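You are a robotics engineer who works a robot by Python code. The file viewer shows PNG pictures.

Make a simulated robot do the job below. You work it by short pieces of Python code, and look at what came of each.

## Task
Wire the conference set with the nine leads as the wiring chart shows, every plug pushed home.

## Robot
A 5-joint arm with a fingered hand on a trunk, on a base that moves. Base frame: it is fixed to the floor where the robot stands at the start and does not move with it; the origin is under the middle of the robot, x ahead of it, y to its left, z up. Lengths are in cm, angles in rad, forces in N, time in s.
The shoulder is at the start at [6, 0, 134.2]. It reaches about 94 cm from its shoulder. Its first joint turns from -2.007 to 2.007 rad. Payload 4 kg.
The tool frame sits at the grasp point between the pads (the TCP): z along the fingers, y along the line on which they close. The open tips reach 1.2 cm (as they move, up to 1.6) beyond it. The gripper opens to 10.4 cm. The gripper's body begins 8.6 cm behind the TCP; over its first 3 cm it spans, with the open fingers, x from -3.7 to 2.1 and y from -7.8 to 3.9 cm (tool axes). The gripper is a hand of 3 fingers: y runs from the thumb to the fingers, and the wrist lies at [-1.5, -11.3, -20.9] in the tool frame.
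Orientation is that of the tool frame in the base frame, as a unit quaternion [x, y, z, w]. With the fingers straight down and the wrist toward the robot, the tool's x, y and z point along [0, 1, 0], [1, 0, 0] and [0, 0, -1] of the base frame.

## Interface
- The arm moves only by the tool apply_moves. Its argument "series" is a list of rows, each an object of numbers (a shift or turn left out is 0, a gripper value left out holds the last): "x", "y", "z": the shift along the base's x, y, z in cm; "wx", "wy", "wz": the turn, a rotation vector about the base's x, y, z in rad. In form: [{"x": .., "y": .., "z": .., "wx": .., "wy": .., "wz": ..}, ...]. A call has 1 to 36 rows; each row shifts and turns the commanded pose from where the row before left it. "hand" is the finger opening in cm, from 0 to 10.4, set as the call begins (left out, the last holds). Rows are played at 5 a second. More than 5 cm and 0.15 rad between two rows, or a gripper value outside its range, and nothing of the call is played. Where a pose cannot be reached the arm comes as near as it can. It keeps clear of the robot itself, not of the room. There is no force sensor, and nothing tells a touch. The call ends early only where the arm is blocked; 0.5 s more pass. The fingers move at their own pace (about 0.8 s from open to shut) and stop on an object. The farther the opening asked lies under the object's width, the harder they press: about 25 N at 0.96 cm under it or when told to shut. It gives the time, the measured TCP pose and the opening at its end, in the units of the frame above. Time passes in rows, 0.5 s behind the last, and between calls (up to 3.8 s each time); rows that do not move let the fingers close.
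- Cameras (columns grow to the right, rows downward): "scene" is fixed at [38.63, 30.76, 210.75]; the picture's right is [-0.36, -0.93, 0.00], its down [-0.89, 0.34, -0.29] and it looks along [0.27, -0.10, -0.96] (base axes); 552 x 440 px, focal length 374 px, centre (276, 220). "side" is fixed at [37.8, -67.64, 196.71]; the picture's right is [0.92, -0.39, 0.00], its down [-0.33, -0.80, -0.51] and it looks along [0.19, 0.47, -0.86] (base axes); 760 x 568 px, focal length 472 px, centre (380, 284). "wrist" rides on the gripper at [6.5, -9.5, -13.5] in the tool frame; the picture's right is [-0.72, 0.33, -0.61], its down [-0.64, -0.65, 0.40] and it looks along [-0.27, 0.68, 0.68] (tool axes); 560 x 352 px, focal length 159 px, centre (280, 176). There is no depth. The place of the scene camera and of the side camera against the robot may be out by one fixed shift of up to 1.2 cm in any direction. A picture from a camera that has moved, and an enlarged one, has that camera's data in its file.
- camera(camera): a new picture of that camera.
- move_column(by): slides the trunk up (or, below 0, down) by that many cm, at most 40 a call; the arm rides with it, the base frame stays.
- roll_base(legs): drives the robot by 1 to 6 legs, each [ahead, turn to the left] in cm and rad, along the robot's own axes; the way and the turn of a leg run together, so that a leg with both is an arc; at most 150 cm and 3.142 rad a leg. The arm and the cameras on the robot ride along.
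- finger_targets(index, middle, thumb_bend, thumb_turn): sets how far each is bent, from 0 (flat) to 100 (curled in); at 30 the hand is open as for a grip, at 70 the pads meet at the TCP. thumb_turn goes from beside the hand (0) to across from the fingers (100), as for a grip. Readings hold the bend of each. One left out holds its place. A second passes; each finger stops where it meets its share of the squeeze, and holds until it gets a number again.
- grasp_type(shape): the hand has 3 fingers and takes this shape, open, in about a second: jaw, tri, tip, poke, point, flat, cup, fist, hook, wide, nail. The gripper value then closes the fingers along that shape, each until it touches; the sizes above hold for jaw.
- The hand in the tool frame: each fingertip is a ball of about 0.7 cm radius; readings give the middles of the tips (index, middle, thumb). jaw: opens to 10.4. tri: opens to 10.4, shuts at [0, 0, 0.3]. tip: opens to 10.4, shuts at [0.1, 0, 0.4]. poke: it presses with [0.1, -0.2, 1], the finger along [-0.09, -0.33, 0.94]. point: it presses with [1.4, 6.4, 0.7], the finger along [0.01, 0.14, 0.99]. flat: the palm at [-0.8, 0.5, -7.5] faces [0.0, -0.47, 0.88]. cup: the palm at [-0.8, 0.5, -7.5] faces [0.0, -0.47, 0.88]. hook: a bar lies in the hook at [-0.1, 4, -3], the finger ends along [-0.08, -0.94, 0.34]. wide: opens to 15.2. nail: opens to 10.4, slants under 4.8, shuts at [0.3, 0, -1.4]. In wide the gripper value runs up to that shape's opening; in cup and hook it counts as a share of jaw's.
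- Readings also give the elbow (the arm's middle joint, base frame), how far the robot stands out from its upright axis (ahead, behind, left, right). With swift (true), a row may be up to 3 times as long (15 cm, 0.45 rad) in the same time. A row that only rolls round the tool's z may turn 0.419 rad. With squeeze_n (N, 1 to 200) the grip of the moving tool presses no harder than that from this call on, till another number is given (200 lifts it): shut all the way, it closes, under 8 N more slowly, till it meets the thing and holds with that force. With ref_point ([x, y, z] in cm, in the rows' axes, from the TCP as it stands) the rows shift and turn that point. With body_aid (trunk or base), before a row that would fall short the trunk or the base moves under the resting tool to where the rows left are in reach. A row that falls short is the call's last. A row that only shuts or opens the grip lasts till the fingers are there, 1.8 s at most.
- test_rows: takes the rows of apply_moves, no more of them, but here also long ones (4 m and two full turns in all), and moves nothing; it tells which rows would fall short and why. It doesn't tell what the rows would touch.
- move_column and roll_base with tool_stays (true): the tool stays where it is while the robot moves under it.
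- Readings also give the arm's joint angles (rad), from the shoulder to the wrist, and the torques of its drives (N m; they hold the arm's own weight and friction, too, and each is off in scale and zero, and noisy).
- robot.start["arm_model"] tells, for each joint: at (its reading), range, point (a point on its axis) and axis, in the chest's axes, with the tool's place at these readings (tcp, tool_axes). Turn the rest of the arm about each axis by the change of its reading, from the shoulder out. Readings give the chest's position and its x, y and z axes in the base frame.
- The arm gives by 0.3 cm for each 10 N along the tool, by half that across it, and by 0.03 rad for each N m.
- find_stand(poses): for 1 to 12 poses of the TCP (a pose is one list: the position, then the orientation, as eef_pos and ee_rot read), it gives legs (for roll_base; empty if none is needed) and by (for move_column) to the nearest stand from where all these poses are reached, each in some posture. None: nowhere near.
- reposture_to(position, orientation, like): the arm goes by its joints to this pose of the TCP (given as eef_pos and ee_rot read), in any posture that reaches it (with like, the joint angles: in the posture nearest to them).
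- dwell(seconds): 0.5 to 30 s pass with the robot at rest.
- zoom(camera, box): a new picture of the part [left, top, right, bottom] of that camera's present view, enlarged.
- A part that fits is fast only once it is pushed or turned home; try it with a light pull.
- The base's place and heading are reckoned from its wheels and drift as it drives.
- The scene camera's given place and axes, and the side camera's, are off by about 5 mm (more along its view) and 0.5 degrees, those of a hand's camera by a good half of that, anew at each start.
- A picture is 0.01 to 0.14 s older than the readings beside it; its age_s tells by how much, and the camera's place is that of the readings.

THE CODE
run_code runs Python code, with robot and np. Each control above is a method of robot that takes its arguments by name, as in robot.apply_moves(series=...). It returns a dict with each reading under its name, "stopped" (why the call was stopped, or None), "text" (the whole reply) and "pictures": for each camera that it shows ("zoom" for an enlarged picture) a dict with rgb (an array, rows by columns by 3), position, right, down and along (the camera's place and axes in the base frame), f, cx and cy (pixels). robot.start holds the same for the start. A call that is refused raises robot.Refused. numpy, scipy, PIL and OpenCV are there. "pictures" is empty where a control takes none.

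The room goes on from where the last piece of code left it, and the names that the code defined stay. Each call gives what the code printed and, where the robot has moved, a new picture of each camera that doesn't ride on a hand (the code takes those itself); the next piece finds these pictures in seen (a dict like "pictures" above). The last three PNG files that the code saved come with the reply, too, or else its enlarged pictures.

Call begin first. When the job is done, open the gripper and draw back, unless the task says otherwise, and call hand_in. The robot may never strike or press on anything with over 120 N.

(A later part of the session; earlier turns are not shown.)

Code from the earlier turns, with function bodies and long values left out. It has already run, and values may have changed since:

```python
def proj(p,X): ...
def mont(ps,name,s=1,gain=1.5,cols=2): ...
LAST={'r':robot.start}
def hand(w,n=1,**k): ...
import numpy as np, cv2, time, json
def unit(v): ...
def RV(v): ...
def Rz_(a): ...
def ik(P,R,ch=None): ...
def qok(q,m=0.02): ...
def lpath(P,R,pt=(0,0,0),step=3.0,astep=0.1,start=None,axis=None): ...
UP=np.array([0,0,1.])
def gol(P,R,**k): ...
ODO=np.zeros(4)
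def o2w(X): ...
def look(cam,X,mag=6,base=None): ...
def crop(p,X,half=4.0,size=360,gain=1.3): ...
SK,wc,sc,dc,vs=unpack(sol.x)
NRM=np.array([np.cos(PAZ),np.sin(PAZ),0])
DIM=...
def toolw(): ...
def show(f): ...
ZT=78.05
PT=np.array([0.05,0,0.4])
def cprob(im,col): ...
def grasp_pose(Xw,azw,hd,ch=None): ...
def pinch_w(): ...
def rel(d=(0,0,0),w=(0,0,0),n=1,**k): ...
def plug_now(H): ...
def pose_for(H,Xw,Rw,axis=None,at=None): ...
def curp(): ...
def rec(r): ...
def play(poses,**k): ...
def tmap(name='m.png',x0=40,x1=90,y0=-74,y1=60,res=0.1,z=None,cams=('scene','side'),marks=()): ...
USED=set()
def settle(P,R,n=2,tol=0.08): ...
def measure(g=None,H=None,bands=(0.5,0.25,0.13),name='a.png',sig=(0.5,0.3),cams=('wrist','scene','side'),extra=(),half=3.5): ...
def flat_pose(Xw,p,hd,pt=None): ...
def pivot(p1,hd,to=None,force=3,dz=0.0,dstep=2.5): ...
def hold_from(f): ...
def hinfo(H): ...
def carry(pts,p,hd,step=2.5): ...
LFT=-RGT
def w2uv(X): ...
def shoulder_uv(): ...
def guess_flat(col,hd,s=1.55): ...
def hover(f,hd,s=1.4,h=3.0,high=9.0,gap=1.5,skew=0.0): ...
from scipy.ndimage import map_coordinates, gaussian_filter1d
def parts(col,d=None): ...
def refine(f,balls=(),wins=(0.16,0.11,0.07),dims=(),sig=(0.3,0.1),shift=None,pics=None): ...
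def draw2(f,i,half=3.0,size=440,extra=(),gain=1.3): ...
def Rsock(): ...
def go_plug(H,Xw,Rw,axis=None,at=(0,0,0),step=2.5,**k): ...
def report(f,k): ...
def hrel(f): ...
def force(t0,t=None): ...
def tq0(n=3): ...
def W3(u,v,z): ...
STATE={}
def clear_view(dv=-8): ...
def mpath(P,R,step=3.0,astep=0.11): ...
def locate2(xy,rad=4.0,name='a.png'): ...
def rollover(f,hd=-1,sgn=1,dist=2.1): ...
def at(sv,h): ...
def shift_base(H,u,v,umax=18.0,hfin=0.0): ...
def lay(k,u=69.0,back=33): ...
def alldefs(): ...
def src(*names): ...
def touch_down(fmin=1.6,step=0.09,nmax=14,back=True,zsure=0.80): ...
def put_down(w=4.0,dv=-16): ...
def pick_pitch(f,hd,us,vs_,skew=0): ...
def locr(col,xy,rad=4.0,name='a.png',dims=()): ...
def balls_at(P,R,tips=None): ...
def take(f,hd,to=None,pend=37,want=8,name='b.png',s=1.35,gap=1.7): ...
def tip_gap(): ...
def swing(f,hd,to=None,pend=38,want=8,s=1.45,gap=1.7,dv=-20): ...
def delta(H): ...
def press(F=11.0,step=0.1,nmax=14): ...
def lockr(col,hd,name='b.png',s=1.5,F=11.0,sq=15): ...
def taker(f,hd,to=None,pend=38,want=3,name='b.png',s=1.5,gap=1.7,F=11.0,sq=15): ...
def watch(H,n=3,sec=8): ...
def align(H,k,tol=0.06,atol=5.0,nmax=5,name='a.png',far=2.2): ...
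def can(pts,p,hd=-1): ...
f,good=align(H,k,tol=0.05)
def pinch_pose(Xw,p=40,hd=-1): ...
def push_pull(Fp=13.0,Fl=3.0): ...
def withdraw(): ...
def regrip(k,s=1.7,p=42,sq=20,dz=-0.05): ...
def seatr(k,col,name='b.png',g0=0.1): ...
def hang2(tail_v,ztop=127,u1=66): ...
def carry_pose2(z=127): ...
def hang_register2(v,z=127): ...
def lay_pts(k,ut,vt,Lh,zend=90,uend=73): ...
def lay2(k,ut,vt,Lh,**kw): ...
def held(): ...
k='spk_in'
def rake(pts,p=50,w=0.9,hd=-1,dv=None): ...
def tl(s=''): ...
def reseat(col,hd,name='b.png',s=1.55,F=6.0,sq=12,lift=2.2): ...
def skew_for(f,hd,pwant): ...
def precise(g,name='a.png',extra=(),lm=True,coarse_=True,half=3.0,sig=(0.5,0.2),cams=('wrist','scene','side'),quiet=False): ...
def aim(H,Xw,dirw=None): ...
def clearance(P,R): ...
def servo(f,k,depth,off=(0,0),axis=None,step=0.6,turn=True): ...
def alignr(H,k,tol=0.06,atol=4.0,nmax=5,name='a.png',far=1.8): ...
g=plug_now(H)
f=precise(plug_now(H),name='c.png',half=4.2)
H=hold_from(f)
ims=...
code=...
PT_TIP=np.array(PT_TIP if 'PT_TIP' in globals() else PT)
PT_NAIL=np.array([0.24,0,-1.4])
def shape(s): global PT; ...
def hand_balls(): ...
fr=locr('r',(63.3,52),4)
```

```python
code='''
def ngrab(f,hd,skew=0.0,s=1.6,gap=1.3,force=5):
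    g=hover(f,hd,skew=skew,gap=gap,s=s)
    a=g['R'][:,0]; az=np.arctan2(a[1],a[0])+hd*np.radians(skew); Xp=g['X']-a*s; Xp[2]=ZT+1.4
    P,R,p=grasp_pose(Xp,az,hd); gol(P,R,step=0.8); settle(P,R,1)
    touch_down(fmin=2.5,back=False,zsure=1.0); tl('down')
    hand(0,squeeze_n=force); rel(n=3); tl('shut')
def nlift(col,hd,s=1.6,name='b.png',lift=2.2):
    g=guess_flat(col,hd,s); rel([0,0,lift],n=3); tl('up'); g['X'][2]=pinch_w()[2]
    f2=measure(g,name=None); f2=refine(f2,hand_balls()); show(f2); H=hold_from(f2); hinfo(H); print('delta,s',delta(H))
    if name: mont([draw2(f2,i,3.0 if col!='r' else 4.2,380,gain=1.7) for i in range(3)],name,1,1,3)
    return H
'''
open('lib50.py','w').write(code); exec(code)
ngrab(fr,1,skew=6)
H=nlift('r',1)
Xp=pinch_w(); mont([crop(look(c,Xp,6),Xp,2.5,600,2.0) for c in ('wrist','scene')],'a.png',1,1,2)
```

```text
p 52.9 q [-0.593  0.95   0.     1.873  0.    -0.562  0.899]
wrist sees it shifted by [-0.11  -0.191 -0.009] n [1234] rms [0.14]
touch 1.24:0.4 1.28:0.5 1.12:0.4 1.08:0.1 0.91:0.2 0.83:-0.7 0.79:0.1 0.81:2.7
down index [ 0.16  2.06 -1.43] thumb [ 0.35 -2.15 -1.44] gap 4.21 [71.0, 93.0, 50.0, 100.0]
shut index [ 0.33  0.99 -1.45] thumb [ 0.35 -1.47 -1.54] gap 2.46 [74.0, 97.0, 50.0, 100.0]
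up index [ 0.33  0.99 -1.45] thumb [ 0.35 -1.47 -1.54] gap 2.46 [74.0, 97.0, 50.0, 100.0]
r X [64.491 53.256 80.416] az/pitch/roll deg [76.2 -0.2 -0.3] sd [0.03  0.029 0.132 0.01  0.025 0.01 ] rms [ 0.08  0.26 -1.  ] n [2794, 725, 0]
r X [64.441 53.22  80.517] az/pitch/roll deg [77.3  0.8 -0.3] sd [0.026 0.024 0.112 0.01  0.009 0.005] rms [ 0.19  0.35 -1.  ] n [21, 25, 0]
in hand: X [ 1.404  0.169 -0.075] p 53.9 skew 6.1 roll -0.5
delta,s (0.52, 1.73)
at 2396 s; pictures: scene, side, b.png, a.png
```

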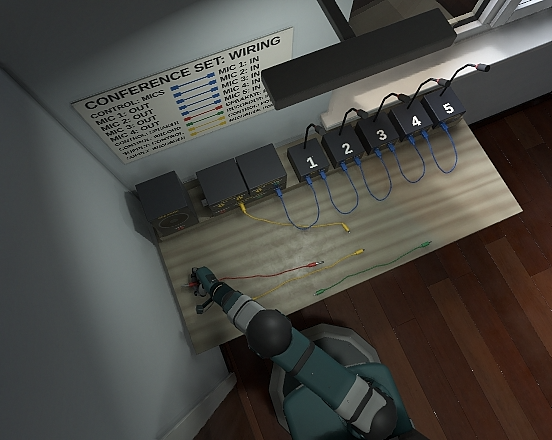

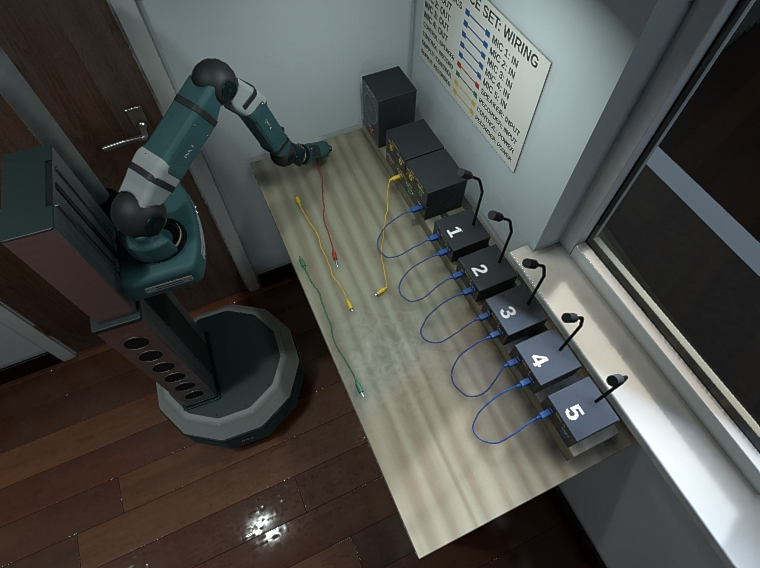

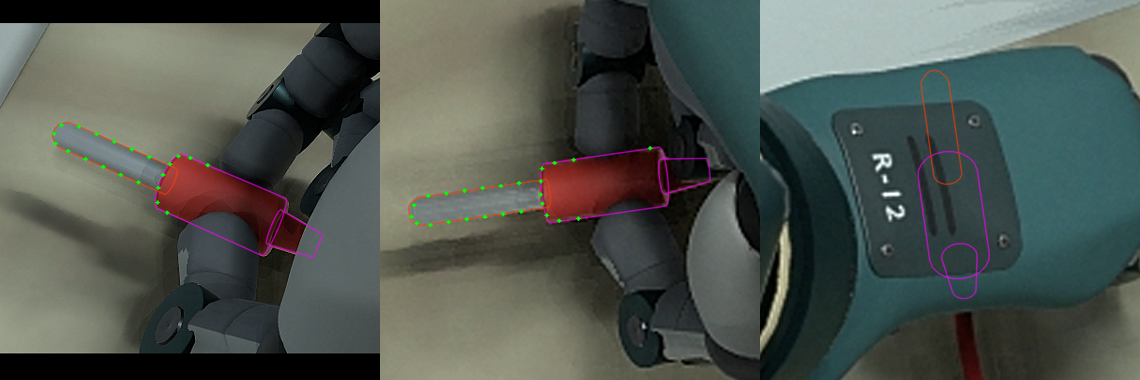

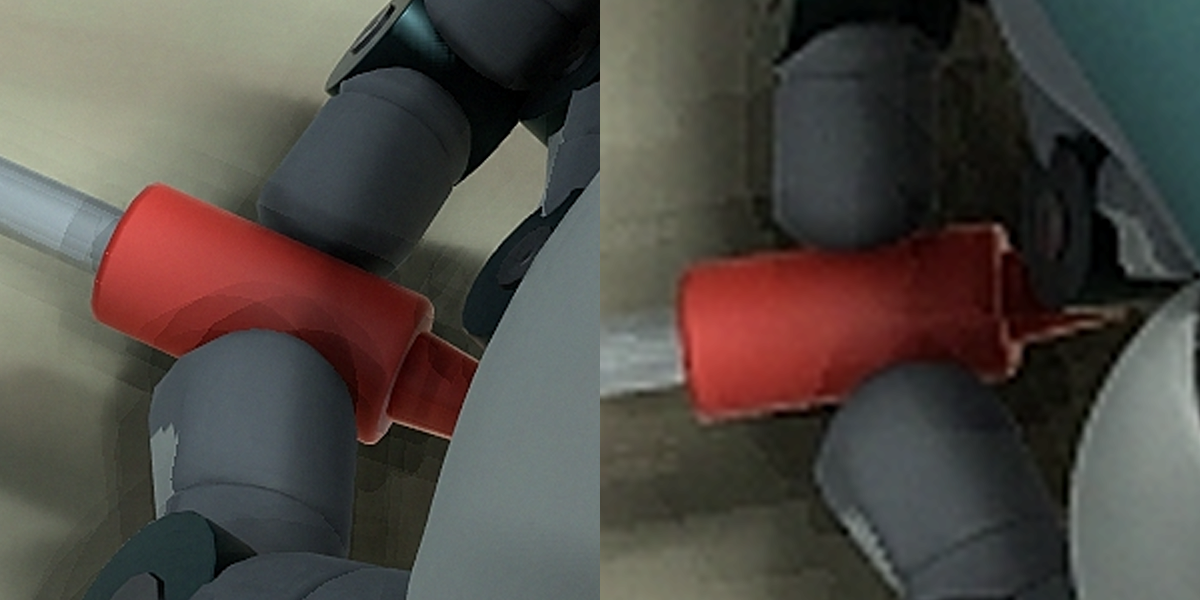

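```python
ims=[]
def wshot(tag):
    Xp=pinch_w(); im=crop(look('wrist',Xp,5),Xp,3.2,380,2.0); cv2.putText(im['rgb'],tag,(5,20),0,0.6,(255,255,0),1); ims.append(im); tl(tag)
wshot('5N')
for sq in (12,20):
    hand(0,squeeze_n=sq); rel(n=2); wshot(f'{sq}N')
    for j in range(1 if sq==12 else 2):
        rec(robot.dwell(seconds=15)); rel([0,0,1]); rel([0,0,-1]); wshot(f'{sq}N +{15*(j+1)}s')
mont(ims,'a.png',1,1,3)
```

```text
5N index [ 0.33  0.99 -1.45] thumb [ 0.35 -1.47 -1.54] gap 2.46 [74.0, 97.0, 50.0, 100.0]
12N index [ 0.41  1.   -1.49] thumb [ 0.35 -1.47 -1.54] gap 2.47 [75.0, 100.0, 50.0, 100.0]
12N +15s index [ 0.37  0.98 -1.42] thumb [ 0.35 -1.47 -1.54] gap 2.45 [75.0, 100.0, 50.0, 100.0]
20N index [ 0.22  0.91 -1.43] thumb [ 0.27 -1.35 -1.54] gap 2.26 [75.0, 100.0, 50.0, 100.0]
20N +15s index [ 0.28  0.88 -1.28] thumb [ 0.25 -1.37 -1.48] gap 2.26 [75.0, 100.0, 50.0, 100.0]
20N +30s index [ 0.28  0.88 -1.28] thumb [ 0.25 -1.37 -1.48] gap 2.26 [75.0, 100.0, 50.0, 100.0]
at 2447 s; pictures: scene, side, a.png
```

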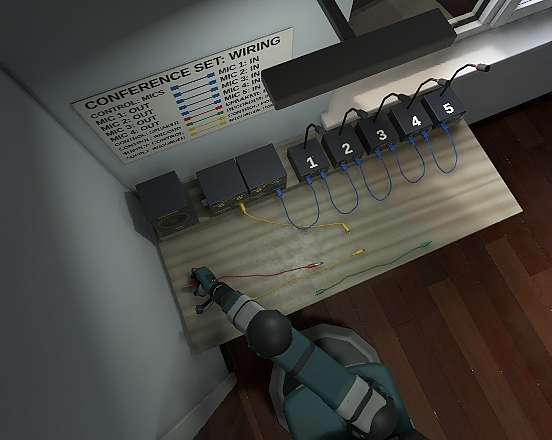

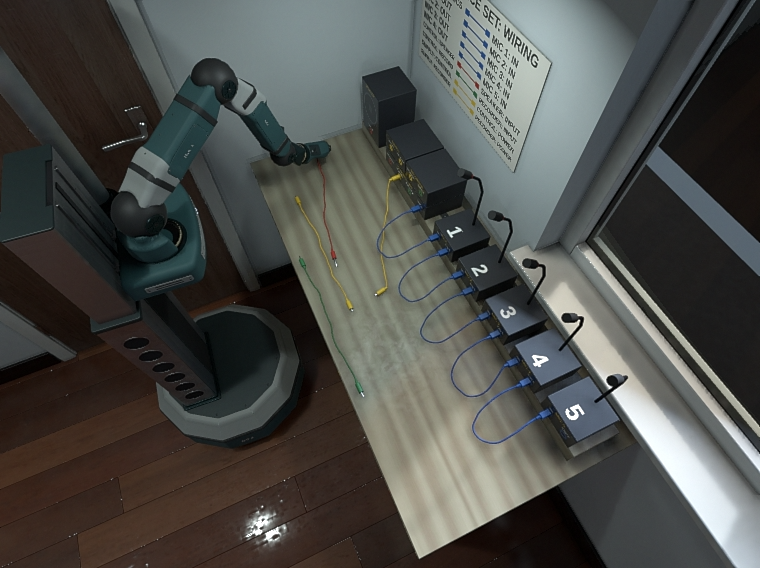

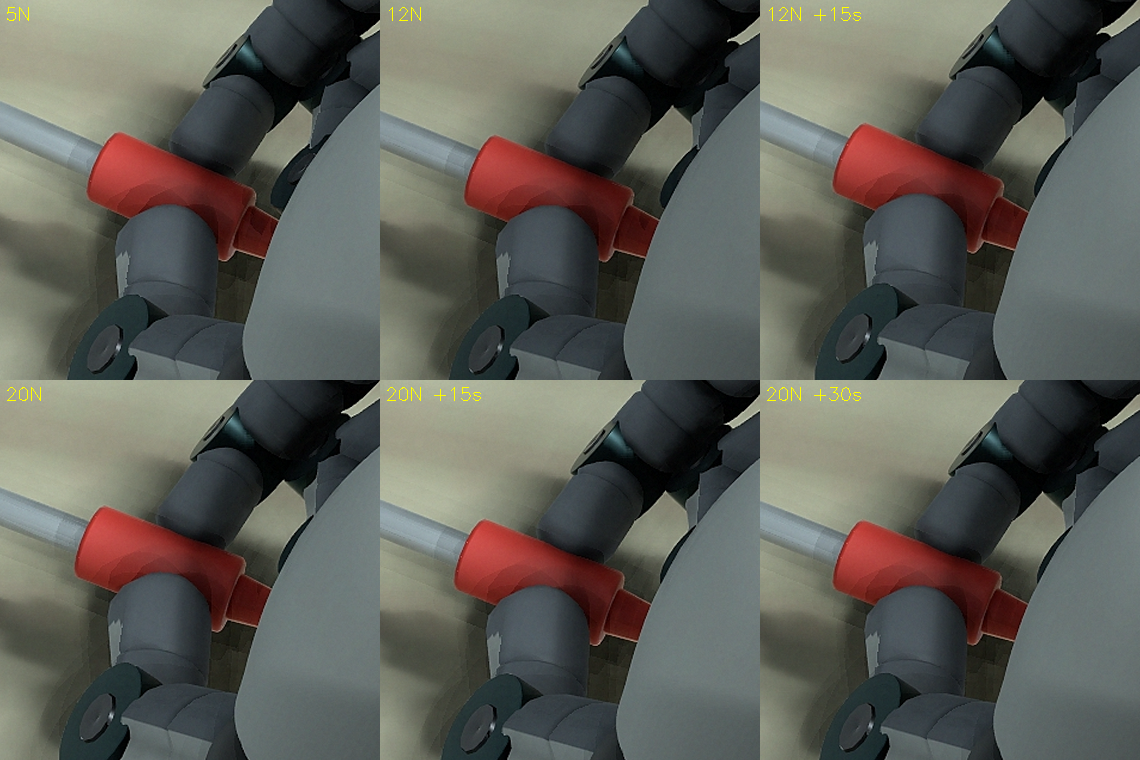

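```python
hand(0,squeeze_n=15)
for X in (W3(72,46.5,86),SK['spk_in']-NRM*4.6,SK['spk_in']):
    P,R=aim(H,X); q=ik(P,R); print(q,qok(q),clearance(P,R))
B=balls_at(P,R); print('camera',w2uv(B[-1][0]),B[-1][0][2])
g=plug_now(H); go_plug(H,W3(68,48,86),g['R'],axis='roll',step=1.5); tl()
play(mpath(*aim(H,W3(73,46.5,86)),astep=0.08)); tl(); held()
f=precise(plug_now(H),name='c.png',half=4.2); H=hold_from(f); hinfo(H); print(delta(H))
```

```text
[-0.561  0.848  0.     1.81   0.    -0.165  2.486] True {'u': np.float64(71.2), 'v': np.float64(48.3), 'z': np.float64(82.5)}
[-0.503  0.998  0.     1.476  0.     0.042  2.415] True {'u': np.float64(79.4), 'v': np.float64(48.5), 'z': np.float64(82.1)}
[-0.476  1.098  0.     1.252  0.     0.175  2.381] True {'u': np.float64(84.0), 'v': np.float64(48.6), 'z': np.float64(82.2)}
camera [79.713 40.079] 101.37833065623501
 index [ 0.28  0.88 -1.28] thumb [ 0.25 -1.37 -1.48] gap 2.26 [75.0, 100.0, 50.0, 100.0]
 index [ 0.28  0.88 -1.28] thumb [ 0.33 -1.3  -1.47] gap 2.19 [75.0, 100.0, 50.0, 100.0]
lm ['spk_in', 'spk_in*', 'c_spk'] [0.1 0.  0. ] [ 0.09  -0.001  0.024  0.001 -0.    -0.002]
r X [71.387 48.905 86.535] az/pitch/roll deg [ 6.7  3.8 58.8] sd [0.011 0.014 0.021 0.01  0.006 0.004] rms [0.17 0.42 0.52] n [23, 24, 24]
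in hand: X [ 1.384 -0.176 -0.114] p 51.8 skew 0.8 roll -0.5
(0.32, 1.63)
at 2454 s; pictures: scene, side, c.png
```

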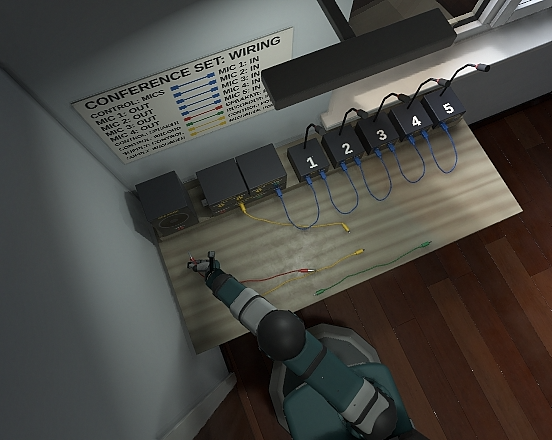

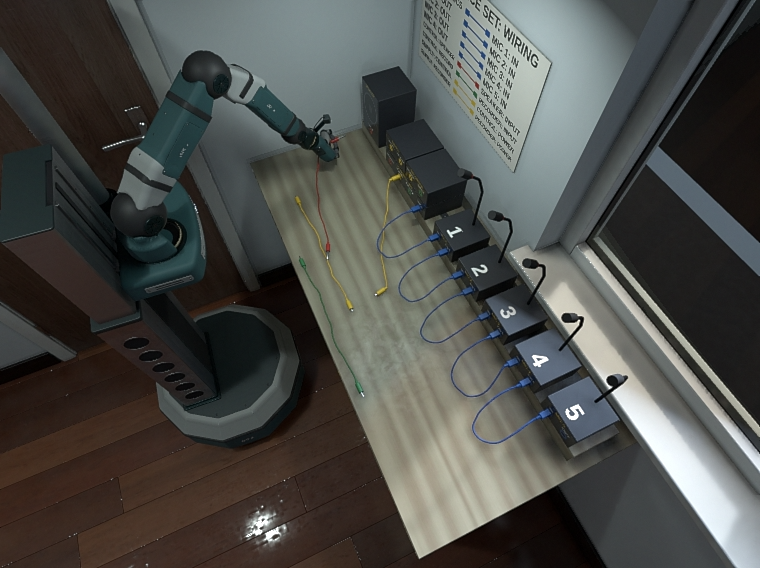

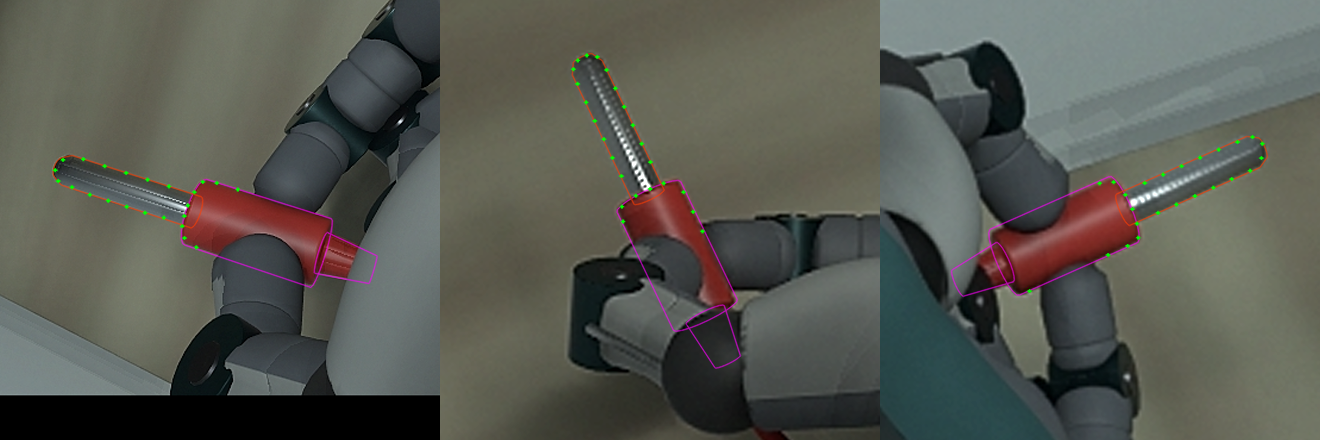

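```python
hand(0,squeeze_n=20); rel(n=1)
k='spk_in'; f,good=alignr(H,k,tol=0.05); print(good, clearance(*curp()))
```

```text
spk_in: tip depth -1.86 left 0.006 up 0.067 | yaw 0.7 pitch 0.1 roll 58.5 | body gap 4.86
spk_in: tip depth -0.54 left -0.103 up 0.159 | yaw -0.3 pitch 0.2 roll 58.2 | body gap 3.54
spk_in: tip depth -0.32 left 0.046 up -0.048 | yaw -0.1 pitch 0.2 roll 57.8 | body gap 3.32
rms [0.38 0.22 0.22] n [22, 22, 23] sd [0.012 0.014 0.022 0.01  0.006 0.004]
in hand: X [ 1.371 -0.22  -0.13 ] p 51.3 skew -0.0 roll -1.7
delta (0.3, 1.61)
 index [ 0.28  0.88 -1.28] thumb [ 0.33 -1.3  -1.47] gap 2.19 [75.0, 100.0, 50.0, 100.0]
True {'u': np.float64(80.6), 'v': np.float64(48.3), 'z': np.float64(81.7)}
at 2458 s; pictures: scene, side, a.png
```

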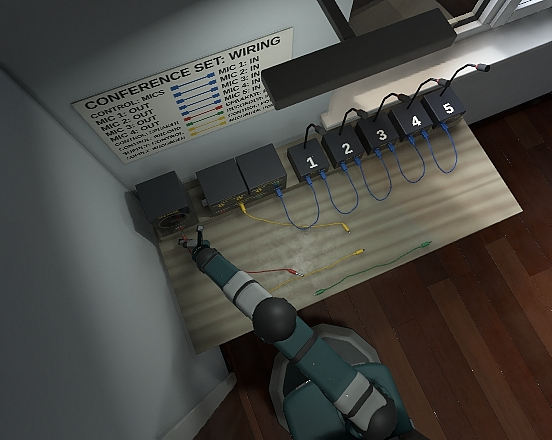

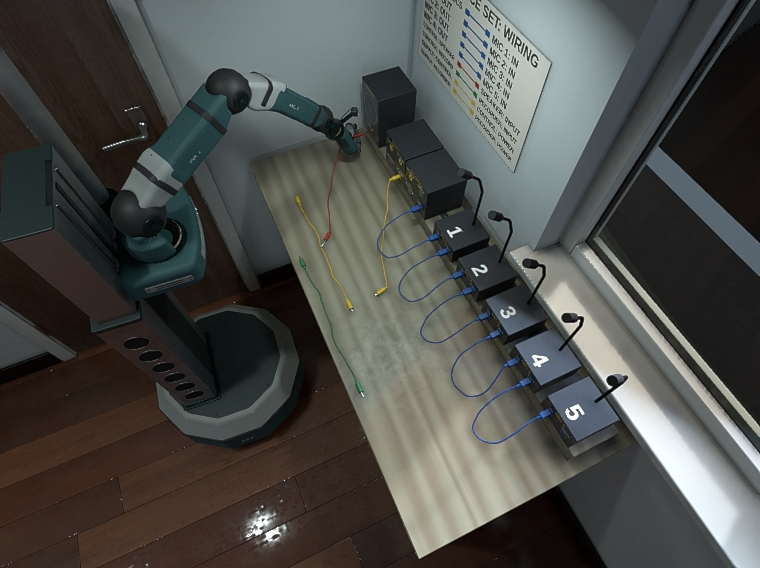

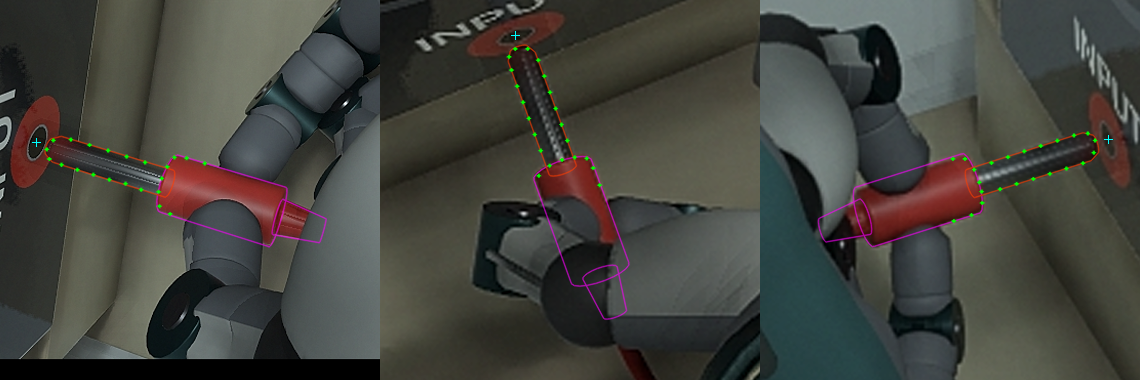

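```python
code='''
def pushr(f,k,fstop=14.0):
    d0,_=report(f,k); Hh=hrel(f); nl=f['d']['nl']; gap=-(f['X']-SK[k])@NRM; a0=f['R'][:,0]
    t0=tq0(); p0=pinch_w(); log=[]; ok=False; cmd=0; hist=[]; T0=SK[k]+NRM*d0[0]; pt=Hh['X']+Hh['R'][:,0]*nl
    while cmd<gap+1.6:
        s=0.15 if (cmd<-d0[0]+0.45 or cmd>gap-0.6) else 0.3; cmd+=s
        w=min(1,cmd/1.0); dirw=unit(a0*(1-w)+NRM*w) if nl>2 else a0
        play([aim(Hh,T0+NRM*cmd-dirw*nl,dirw)]); F=force(t0); d=(pinch_w()-p0)@NRM; hist.append(d)
        log.append('%.2f>%.2f F(%.0f %.0f %.0f)'%(cmd,d,*F))
        if F[0]>7 and d+d0[0]<0.18: log.append('BLOCKED AT MOUTH'); break
        if np.linalg.norm(F[1:])>10: log.append('SIDE FORCE'); break
        if F[0]>fstop-2 and min(hist[-2:])>gap-0.12: ok=True; break
        if F[0]>fstop+5 or d>gap+0.45: break
    print('gap %.2f:'%gap,' | '.join(log),'HOME' if ok else 'not sure'); tl(); STATE['t0']=t0; return ok,t0
'''
open('lib51.py','w').write(code); exec(code)
ok,t0=pushr(f,k)
f2=precise(dict(f,X=SK[k]-NRM*0.15,R=f['R']),name='a.png',extra=[SK[k]],half=4); report(f2,k)
```

```text
spk_in: tip depth -0.32 left 0.046 up -0.048 | yaw -0.1 pitch 0.2 roll 57.8 | body gap 3.32
gap 3.32: 0.15>0.05 F(2 1 -2) | 0.30>0.45 F(1 -0 -1) | 0.45>0.41 F(1 1 -1) | 0.60>0.59 F(0 -0 0) | 0.75>0.82 F(-2 -1 1) | 0.90>0.93 F(1 0 -1) | 1.20>1.01 F(0 0 -1) | 1.50>1.48 F(5 -1 -0) | 1.80>1.81 F(3 1 -1) | 2.10>1.92 F(4 2 0) | 2.40>2.22 F(10 0 1) | 2.70>2.76 F(8 0 0) | 3.00>3.11 F(9 -1 -0) | 3.15>3.15 F(8 -1 0) | 3.30>3.25 F(8 -0 1) | 3.45>3.53 F(7 -1 3) | 3.60>3.54 F(12 0 3) | 3.75>3.51 F(15 -0 4) HOME
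 index [ 0.36  0.92 -1.33] thumb [ 0.2  -1.32 -1.5 ] gap 2.25 [75.0, 100.0, 50.0, 100.0]
lm ['spk_in*', 'c_spk'] [0. 0.] [-0.037  0.07  -0.115  0.     0.    -0.001]
r X [83.48  49.398 85.366] az/pitch/roll deg [ 1.9 -3.7 57.6] sd [0.106 0.043 0.066 0.01  0.072 0.062] rms [0.82 0.05 0.57] n [3, 2, 3]
spk_in: tip depth 3.26 left -0.008 up -0.224 | yaw -0.1 pitch -3.7 roll 57.6 | body gap -0.27
at 2470 s; pictures: scene, side, a.png
```

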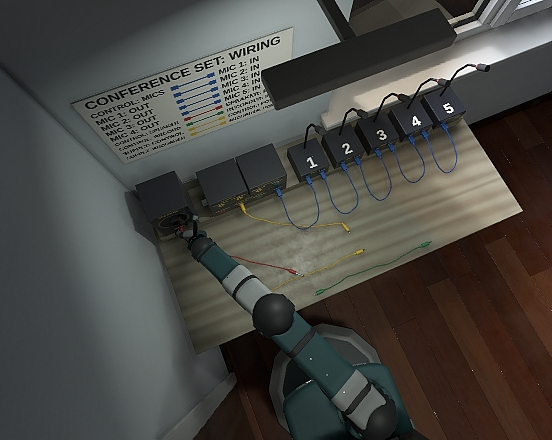

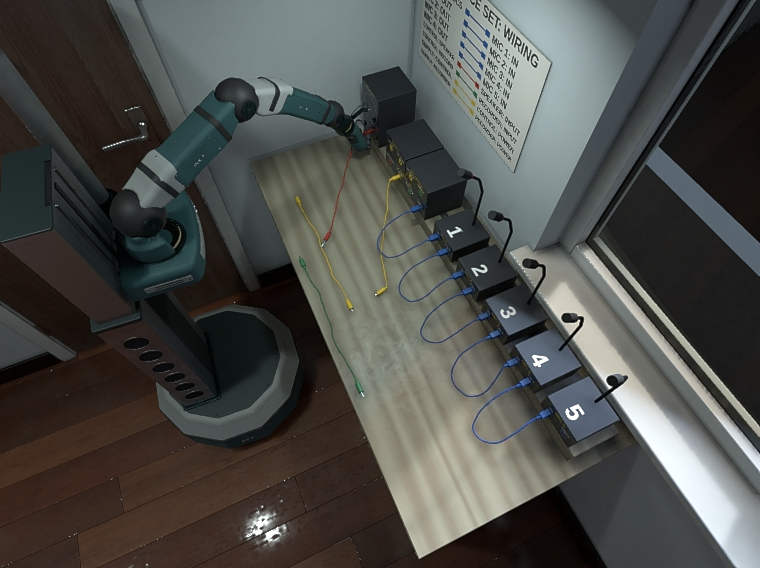

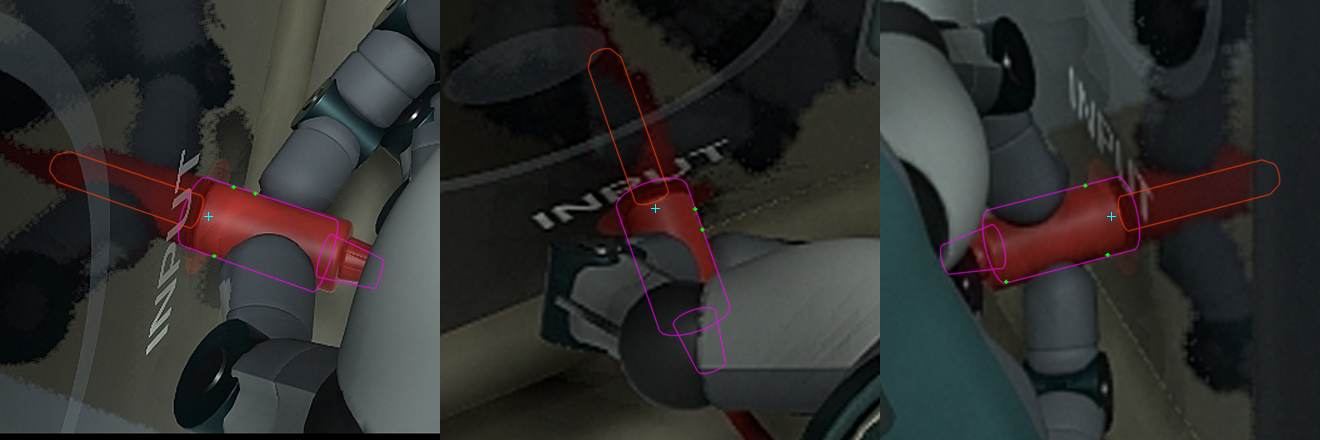

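```python
code='''
def shift_along(d):
    """move along the socket axis with the plug's direction kept"""
    Hh=STATE['Hh']; STATE['X']=STATE['X']+NRM*d; play([aim(Hh,STATE['X'],STATE['a'])])
def test_home(f_hold,t0,Fl=3.5,Fp=12):
    Hh=f_hold; P,R=curp(); Pw=o2w(P); Rw=Rz_(ODO[3])@R
    STATE.update(Hh=Hh,X=Pw+Rw@Hh['X'],a=Rw@Hh['R'][:,0]); p0=pinch_w(); log=['pull']; F=force(t0)
    for i in range(12):
        shift_along(-0.18 if F[0]>4 else -0.1); F=force(t0); log.append('%.2f F%.0f'%((pinch_w()-p0)@NRM,F[0]))
        if F[0]<-Fl: break
    log.append('| press')
    for i in range(12):
        shift_along(0.13); F=force(t0); log.append('%.2f F%.0f'%((pinch_w()-p0)@NRM,F[0]))
        if F[0]>Fp: break
    for i in range(4):
        if F[0]<3.5: break
        shift_along(-0.025*(F[0]-1.5)); F=force(t0); log.append('F%.0f'%F[0])
    print(*log); tl()
def withdraw2(Hh,w=3.0):
    hand(w,squeeze_n=5); rel(n=1); P,R=curp(); a=R@Hh['R'][:,0]; z=R[:,2]; n=unit(z-a*(z@a)); N=Rz_(-ODO[3])@NRM
    gol(P-n*3.5-N*0.5,R,step=0.8); P,R=curp(); gol(P+UP*4-N*1.5,R,step=1.0)
'''
open('lib52.py','w').write(code); exec(code)
Hh=hold_from(f)
test_home(Hh,t0); withdraw2(Hh); USED.add(k)
fs=seatr(k,'r')
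```

```text
pull 0.01 F12 -0.03 F3 -0.24 F-7 | press -0.32 F-10 -0.31 F-6 -0.22 F2 -0.18 F8 -0.09 F12 0.35 F15 F5 F-7
 index [ 0.4   0.99 -1.25] thumb [ 0.42 -1.34 -1.39] gap 2.33 [74.0, 100.0, 50.0, 100.0]
lm ['s_ctl', 's_ctl*', 'c_spk', 'c_spk*', 'spk_in*', 'c_pow*'] [0.2 0.2 0.4 0.1 0.2 0.1] [ 0.118  0.027 -0.071  0.    -0.001 -0.   ]
r X [83.443 49.382 85.443] az/pitch/roll deg [ 1.7  2.6 -0.5] sd [0.038 0.048 0.072 0.01  0.049 0.023] rms [0.7  0.5  0.49] n [14, 4, 3]
spk_in: tip depth 3.23 left -0.030 up 0.183 | yaw -0.2 pitch 2.6 roll -0.5 | body gap -0.23
at 2480 s; pictures: scene, side, b.png
```

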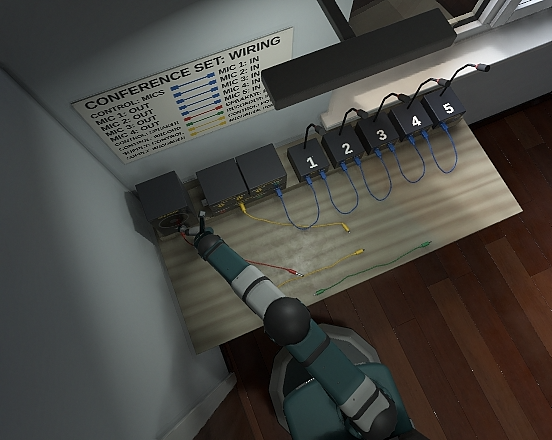

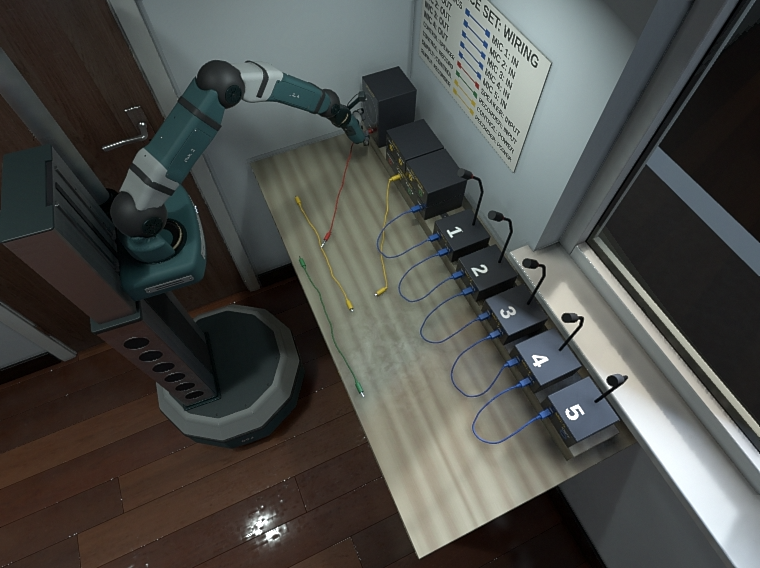

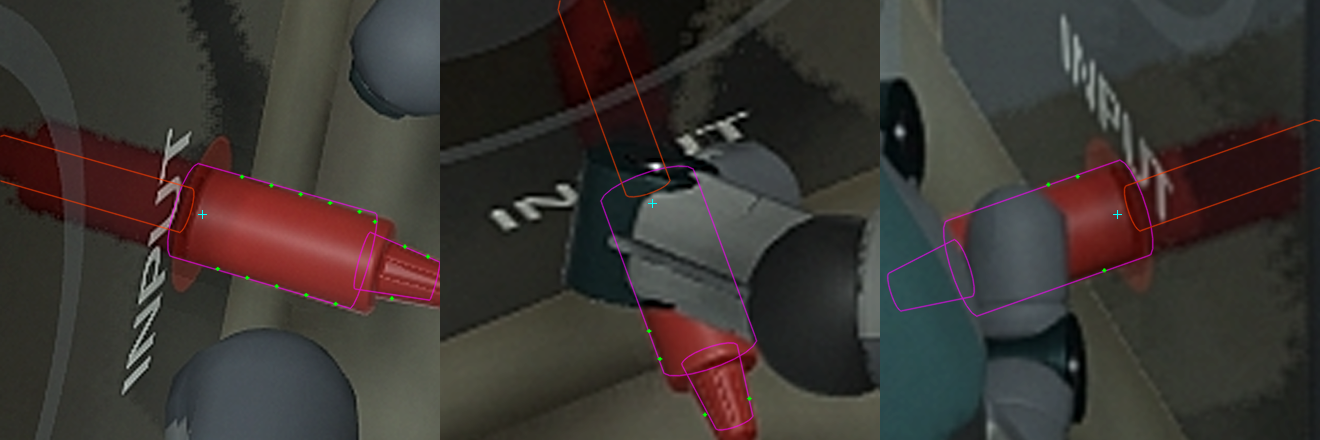

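```python
code='''
def gapview(k,col,cams=('scene','side'),size=380):
    """gap between the body and the panel, from the rear end of the body and of the sleeve"""
    d=DIM[col]; R=Rsock(); ims=[]; out=[]; X0=SK[k]
    for c in cams:
        p=look(c,X0-NRM*1.5,6); img=np.asarray(p['rgb']).astype(np.float32); best=[]
        gs=np.arange(-0.3,0.9,0.01); sc=[]
        body,rel_,nose=parts(col,d); rear=body[body[:,0]<-d['L']+0.03]
        view=unit(p['position']-X0); vp=unit(view-NRM*(view@NRM)); ang=(rear@R.T-(rear@R.T@NRM)[:,None]*NRM); ang/=np.linalg.norm(ang,axis=1)[:,None]
        side=np.cross(NRM,vp); sel=(abs(ang@side)>0.62)&(ang@vp<0.1)
        pts=rear[sel]*[1,0.93,0.93]
        for g in gs:
            A=proj(p,X0-NRM*(g-0.07)+pts@R.T)-0.5; B=proj(p,X0-NRM*(g+0.07)+pts@R.T)-0.5
            m=cprob(np.asarray(p['rgb']),col) if g==gs[0] else m
            sc.append((map_coordinates(m,[A[:,1],A[:,0]],order=1)-map_coordinates(m,[B[:,1],B[:,0]],order=1)).mean())
        sc=gaussian_filter1d(np.array(sc),2); out.append((round(float(gs[np.argmax(sc)]),2),round(float(sc.max()),2)))
        f=dict(X=X0,R=R,col=col,d=d,pics=[p],sh=np.zeros((1,4))); im=draw2(f,0,2.8,size,gain=1.5); cv2.putText(im,k,(5,20),0,0.6,(255,255,0),1); ims.append(im)
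    print(k,'gap',out); return ims
'''
open('lib53.py','w').write(code); exec(code)
P,R=curp(); gol(P+UP*4-Rz_(-ODO[3])@NRM*8,R)
clear_view(-22)
ims=gapview('spk_in','r')+gapview('c_pow','y'); mont(ims,'b.png',1,1,4)
tmap('m.png',x0=42,x1=92,y0=-20,y1=58,res=0.08,cams=('scene',))
```

```text
spk_in gap [(0.03, 0.76), (0.01, 0.74)]
c_pow gap [(0.09, 0.58), (0.09, 0.4)]
at 2488 s; pictures: scene, side, b.png, m.png
```

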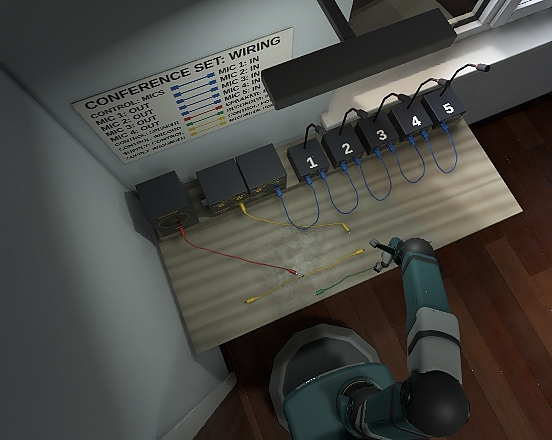

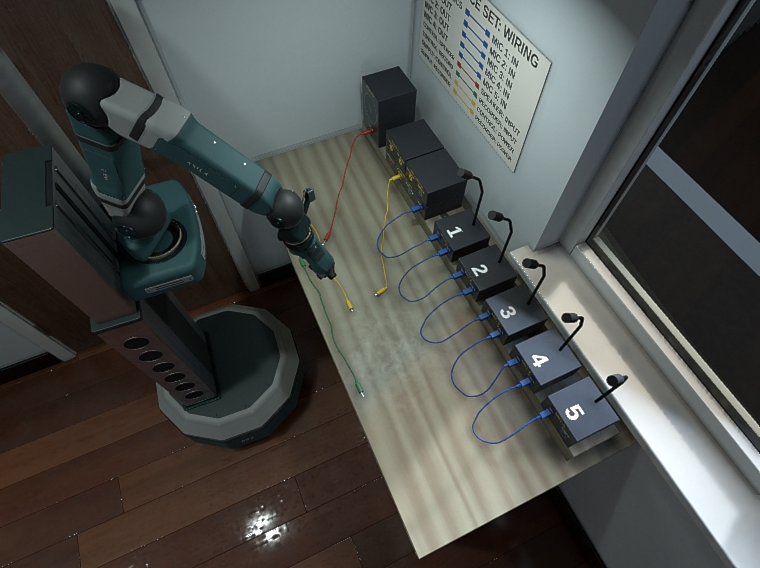

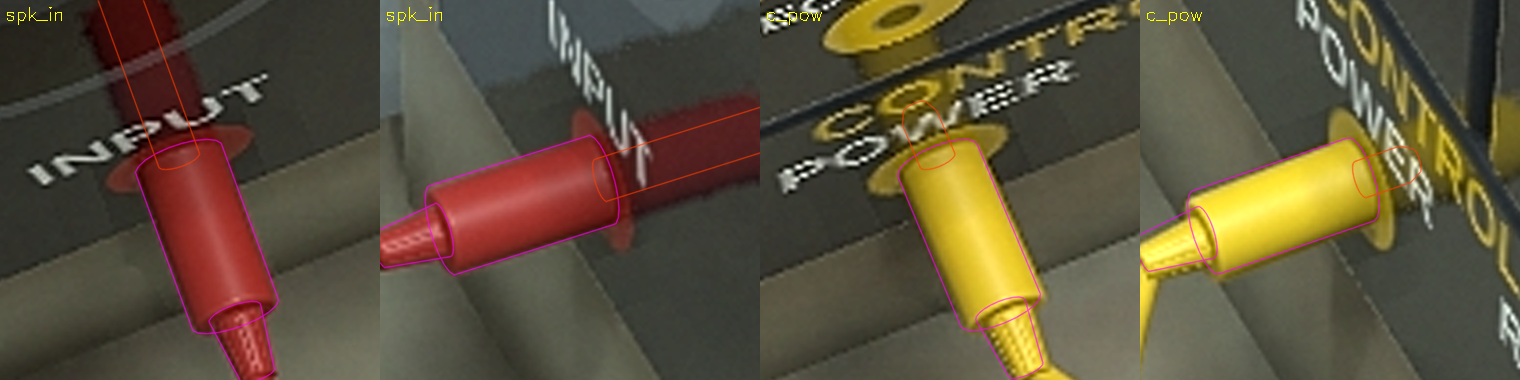

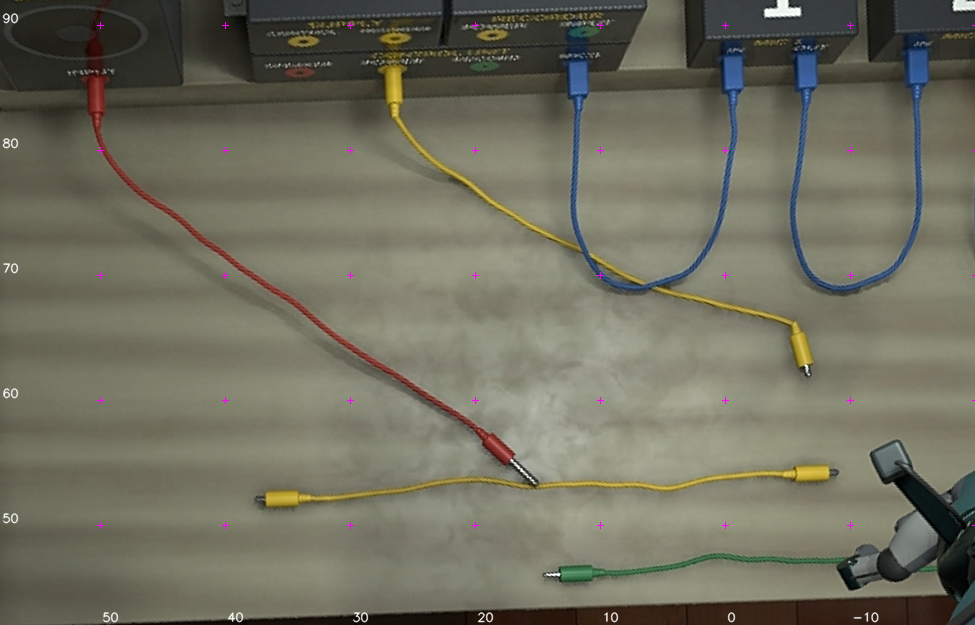

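```python
shape('tip')
rake([(57.3,24.2),(62,19.5),(66.5,16.5)],p=55,dv=25)
tmap('m.png',x0=42,x1=92,y0=-20,y1=58,res=0.08,cams=('side',))
```

```text
touch 1.32:-0.5 1.19:-0.2 0.99:-0.2 1.00:-0.1 0.75:0.1 0.70:-0.2 0.70:3.4
at 2516 s; pictures: scene, side, m.png
```

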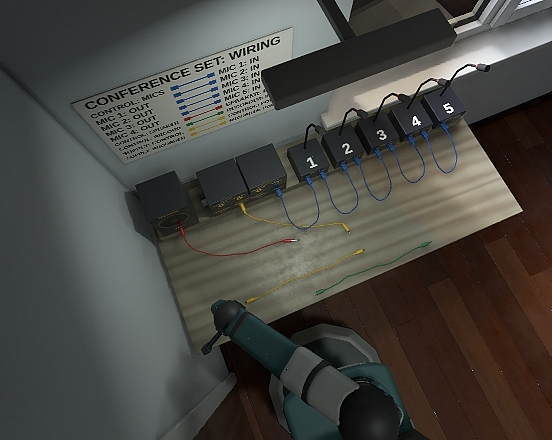

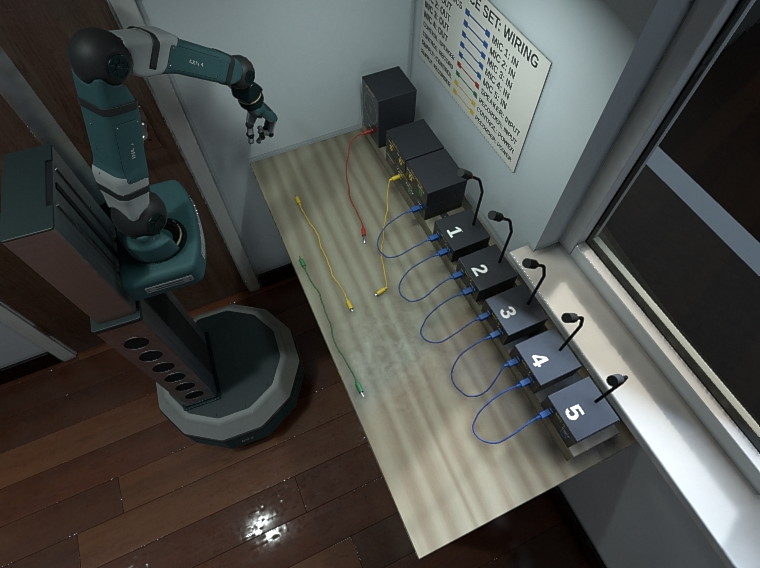

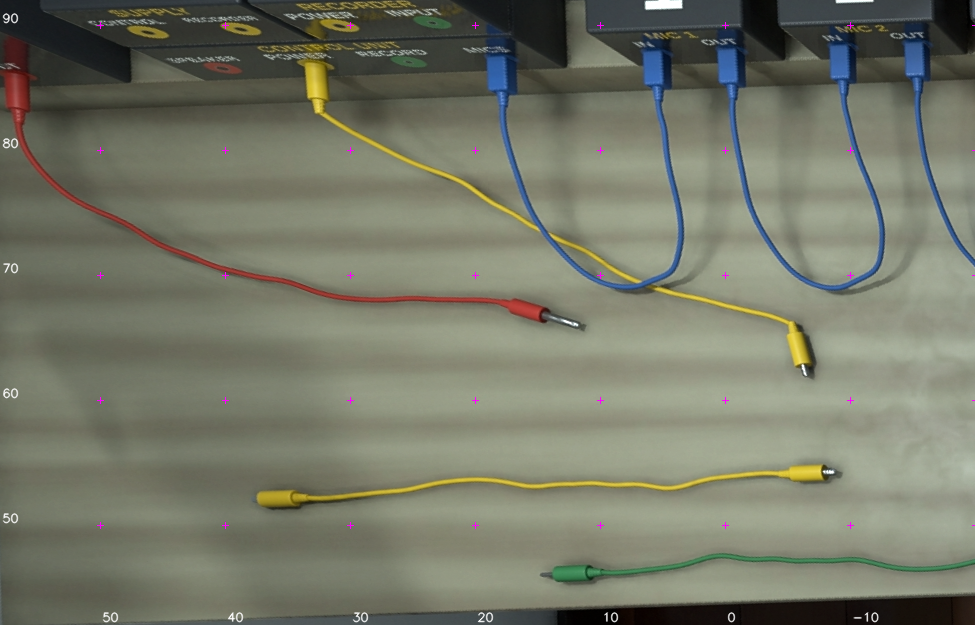

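```python
shape('nail'); hand(2.5,squeeze_n=200)
fr=locr('r',(67,15.7),3,name='c.png'); print(skew_for(fr,-1,100))
ngrab(fr,-1,skew=-3)
rel([0,0,0.08])
pivot(np.radians(52),-1,to=(66.5,20),force=5)
touch_down(fmin=2.5,back=False,zsure=1.0); tl('down')
hand(0,squeeze_n=12); rel(n=2)
H=nlift('r',-1)
hand(0,squeeze_n=20); rel(n=2)
H=watch(H,1,8)
```

```text
found [  67.25   15.65 -102.      0.79]
r X [66.758 14.34  78.69 ] az/pitch/roll deg [-106.7   -0.2    0.1] sd [0.011 0.012 0.023 0.01  0.012 0.004] rms [0.13 0.07] n [1139, 1197]
r X [66.768 14.346 78.633] az/pitch/roll deg [-106.9    0.9    0.3] sd [0.009 0.012 0.028 0.01  0.009 0.002] rms [0.89 0.95] n [34, 32]
(np.float64(-1.0), np.float64(99.90805343455806))
p 98.5 q [ 0.017  0.793  0.     2.031  0.    -0.342  0.242]
wrist sees it shifted by [-0.087 -0.167 -0.013] n [4414] rms [0.08]
touch 1.37:-0.3 1.32:0.2 1.14:-0.1 1.15:-0.5 1.01:-0.3 0.82:-0.0 0.83:-1.1 0.68:-0.3 0.65:-0.3 0.65:3.2
down index [ 0.23  2.02 -1.48] thumb [ 0.17 -2.08 -1.47] gap 4.10 [71.0, 93.0, 50.0, 100.0]
shut index [ 0.39  0.71 -1.32] thumb [ 0.16 -1.64 -1.52] gap 2.37 [75.0, 97.0, 50.0, 100.0]
pivot [  98.511 -103.918] [ 51.779 -45.356] [66.494 19.853 78.731]
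t 2537.7 pos [66.39, 18.04, 77.78] w 0.89 bend [76.0, 99.0, 50.0, 100.0] tips [[0.39, 0.71, -1.32], [-0.91, -0.33, -5.62], [0.16, -1.64, -1.52]] stop None
touch 0.71:-0.1 0.69:4.8
down index [ 0.39  0.71 -1.32] thumb [ 0.16 -1.64 -1.52] gap 2.37 [75.0, 100.0, 50.0, 100.0]
up index [ 0.32  0.77 -1.21] thumb [ 0.26 -1.48 -1.42] gap 2.26 [75.0, 100.0, 50.0, 100.0]
r X [67.507 18.426 81.201] az/pitch/roll deg [-48.1  21.8   0.9] sd [0.017 0.015 0.028 0.01  0.019 0.016] rms [0.11 0.16 0.15] n [1283, 444, 853]
r X [67.499 18.449 81.137] az/pitch/roll deg [-48.5  21.6   0.9] sd [0.012 0.011 0.021 0.01  0.006 0.005] rms [0.77 0.42 0.39] n [6, 21, 24]
in hand: X [-1.554 -0.44  -0.665] p 73.5 skew -3.1 roll 0.1
delta,s (0.1, 1.95)
in hand: X [-1.338 -0.373 -0.625] p 72.4 skew -2.5 roll 0.4
   delta,s (0.17, 1.86) tips 2.21 [[0.44, 0.68, -1.21], [0.34, -1.51, -1.5]] [4, 21, 26]
at 2551 s; pictures: scene, side, c.png, b.png
```

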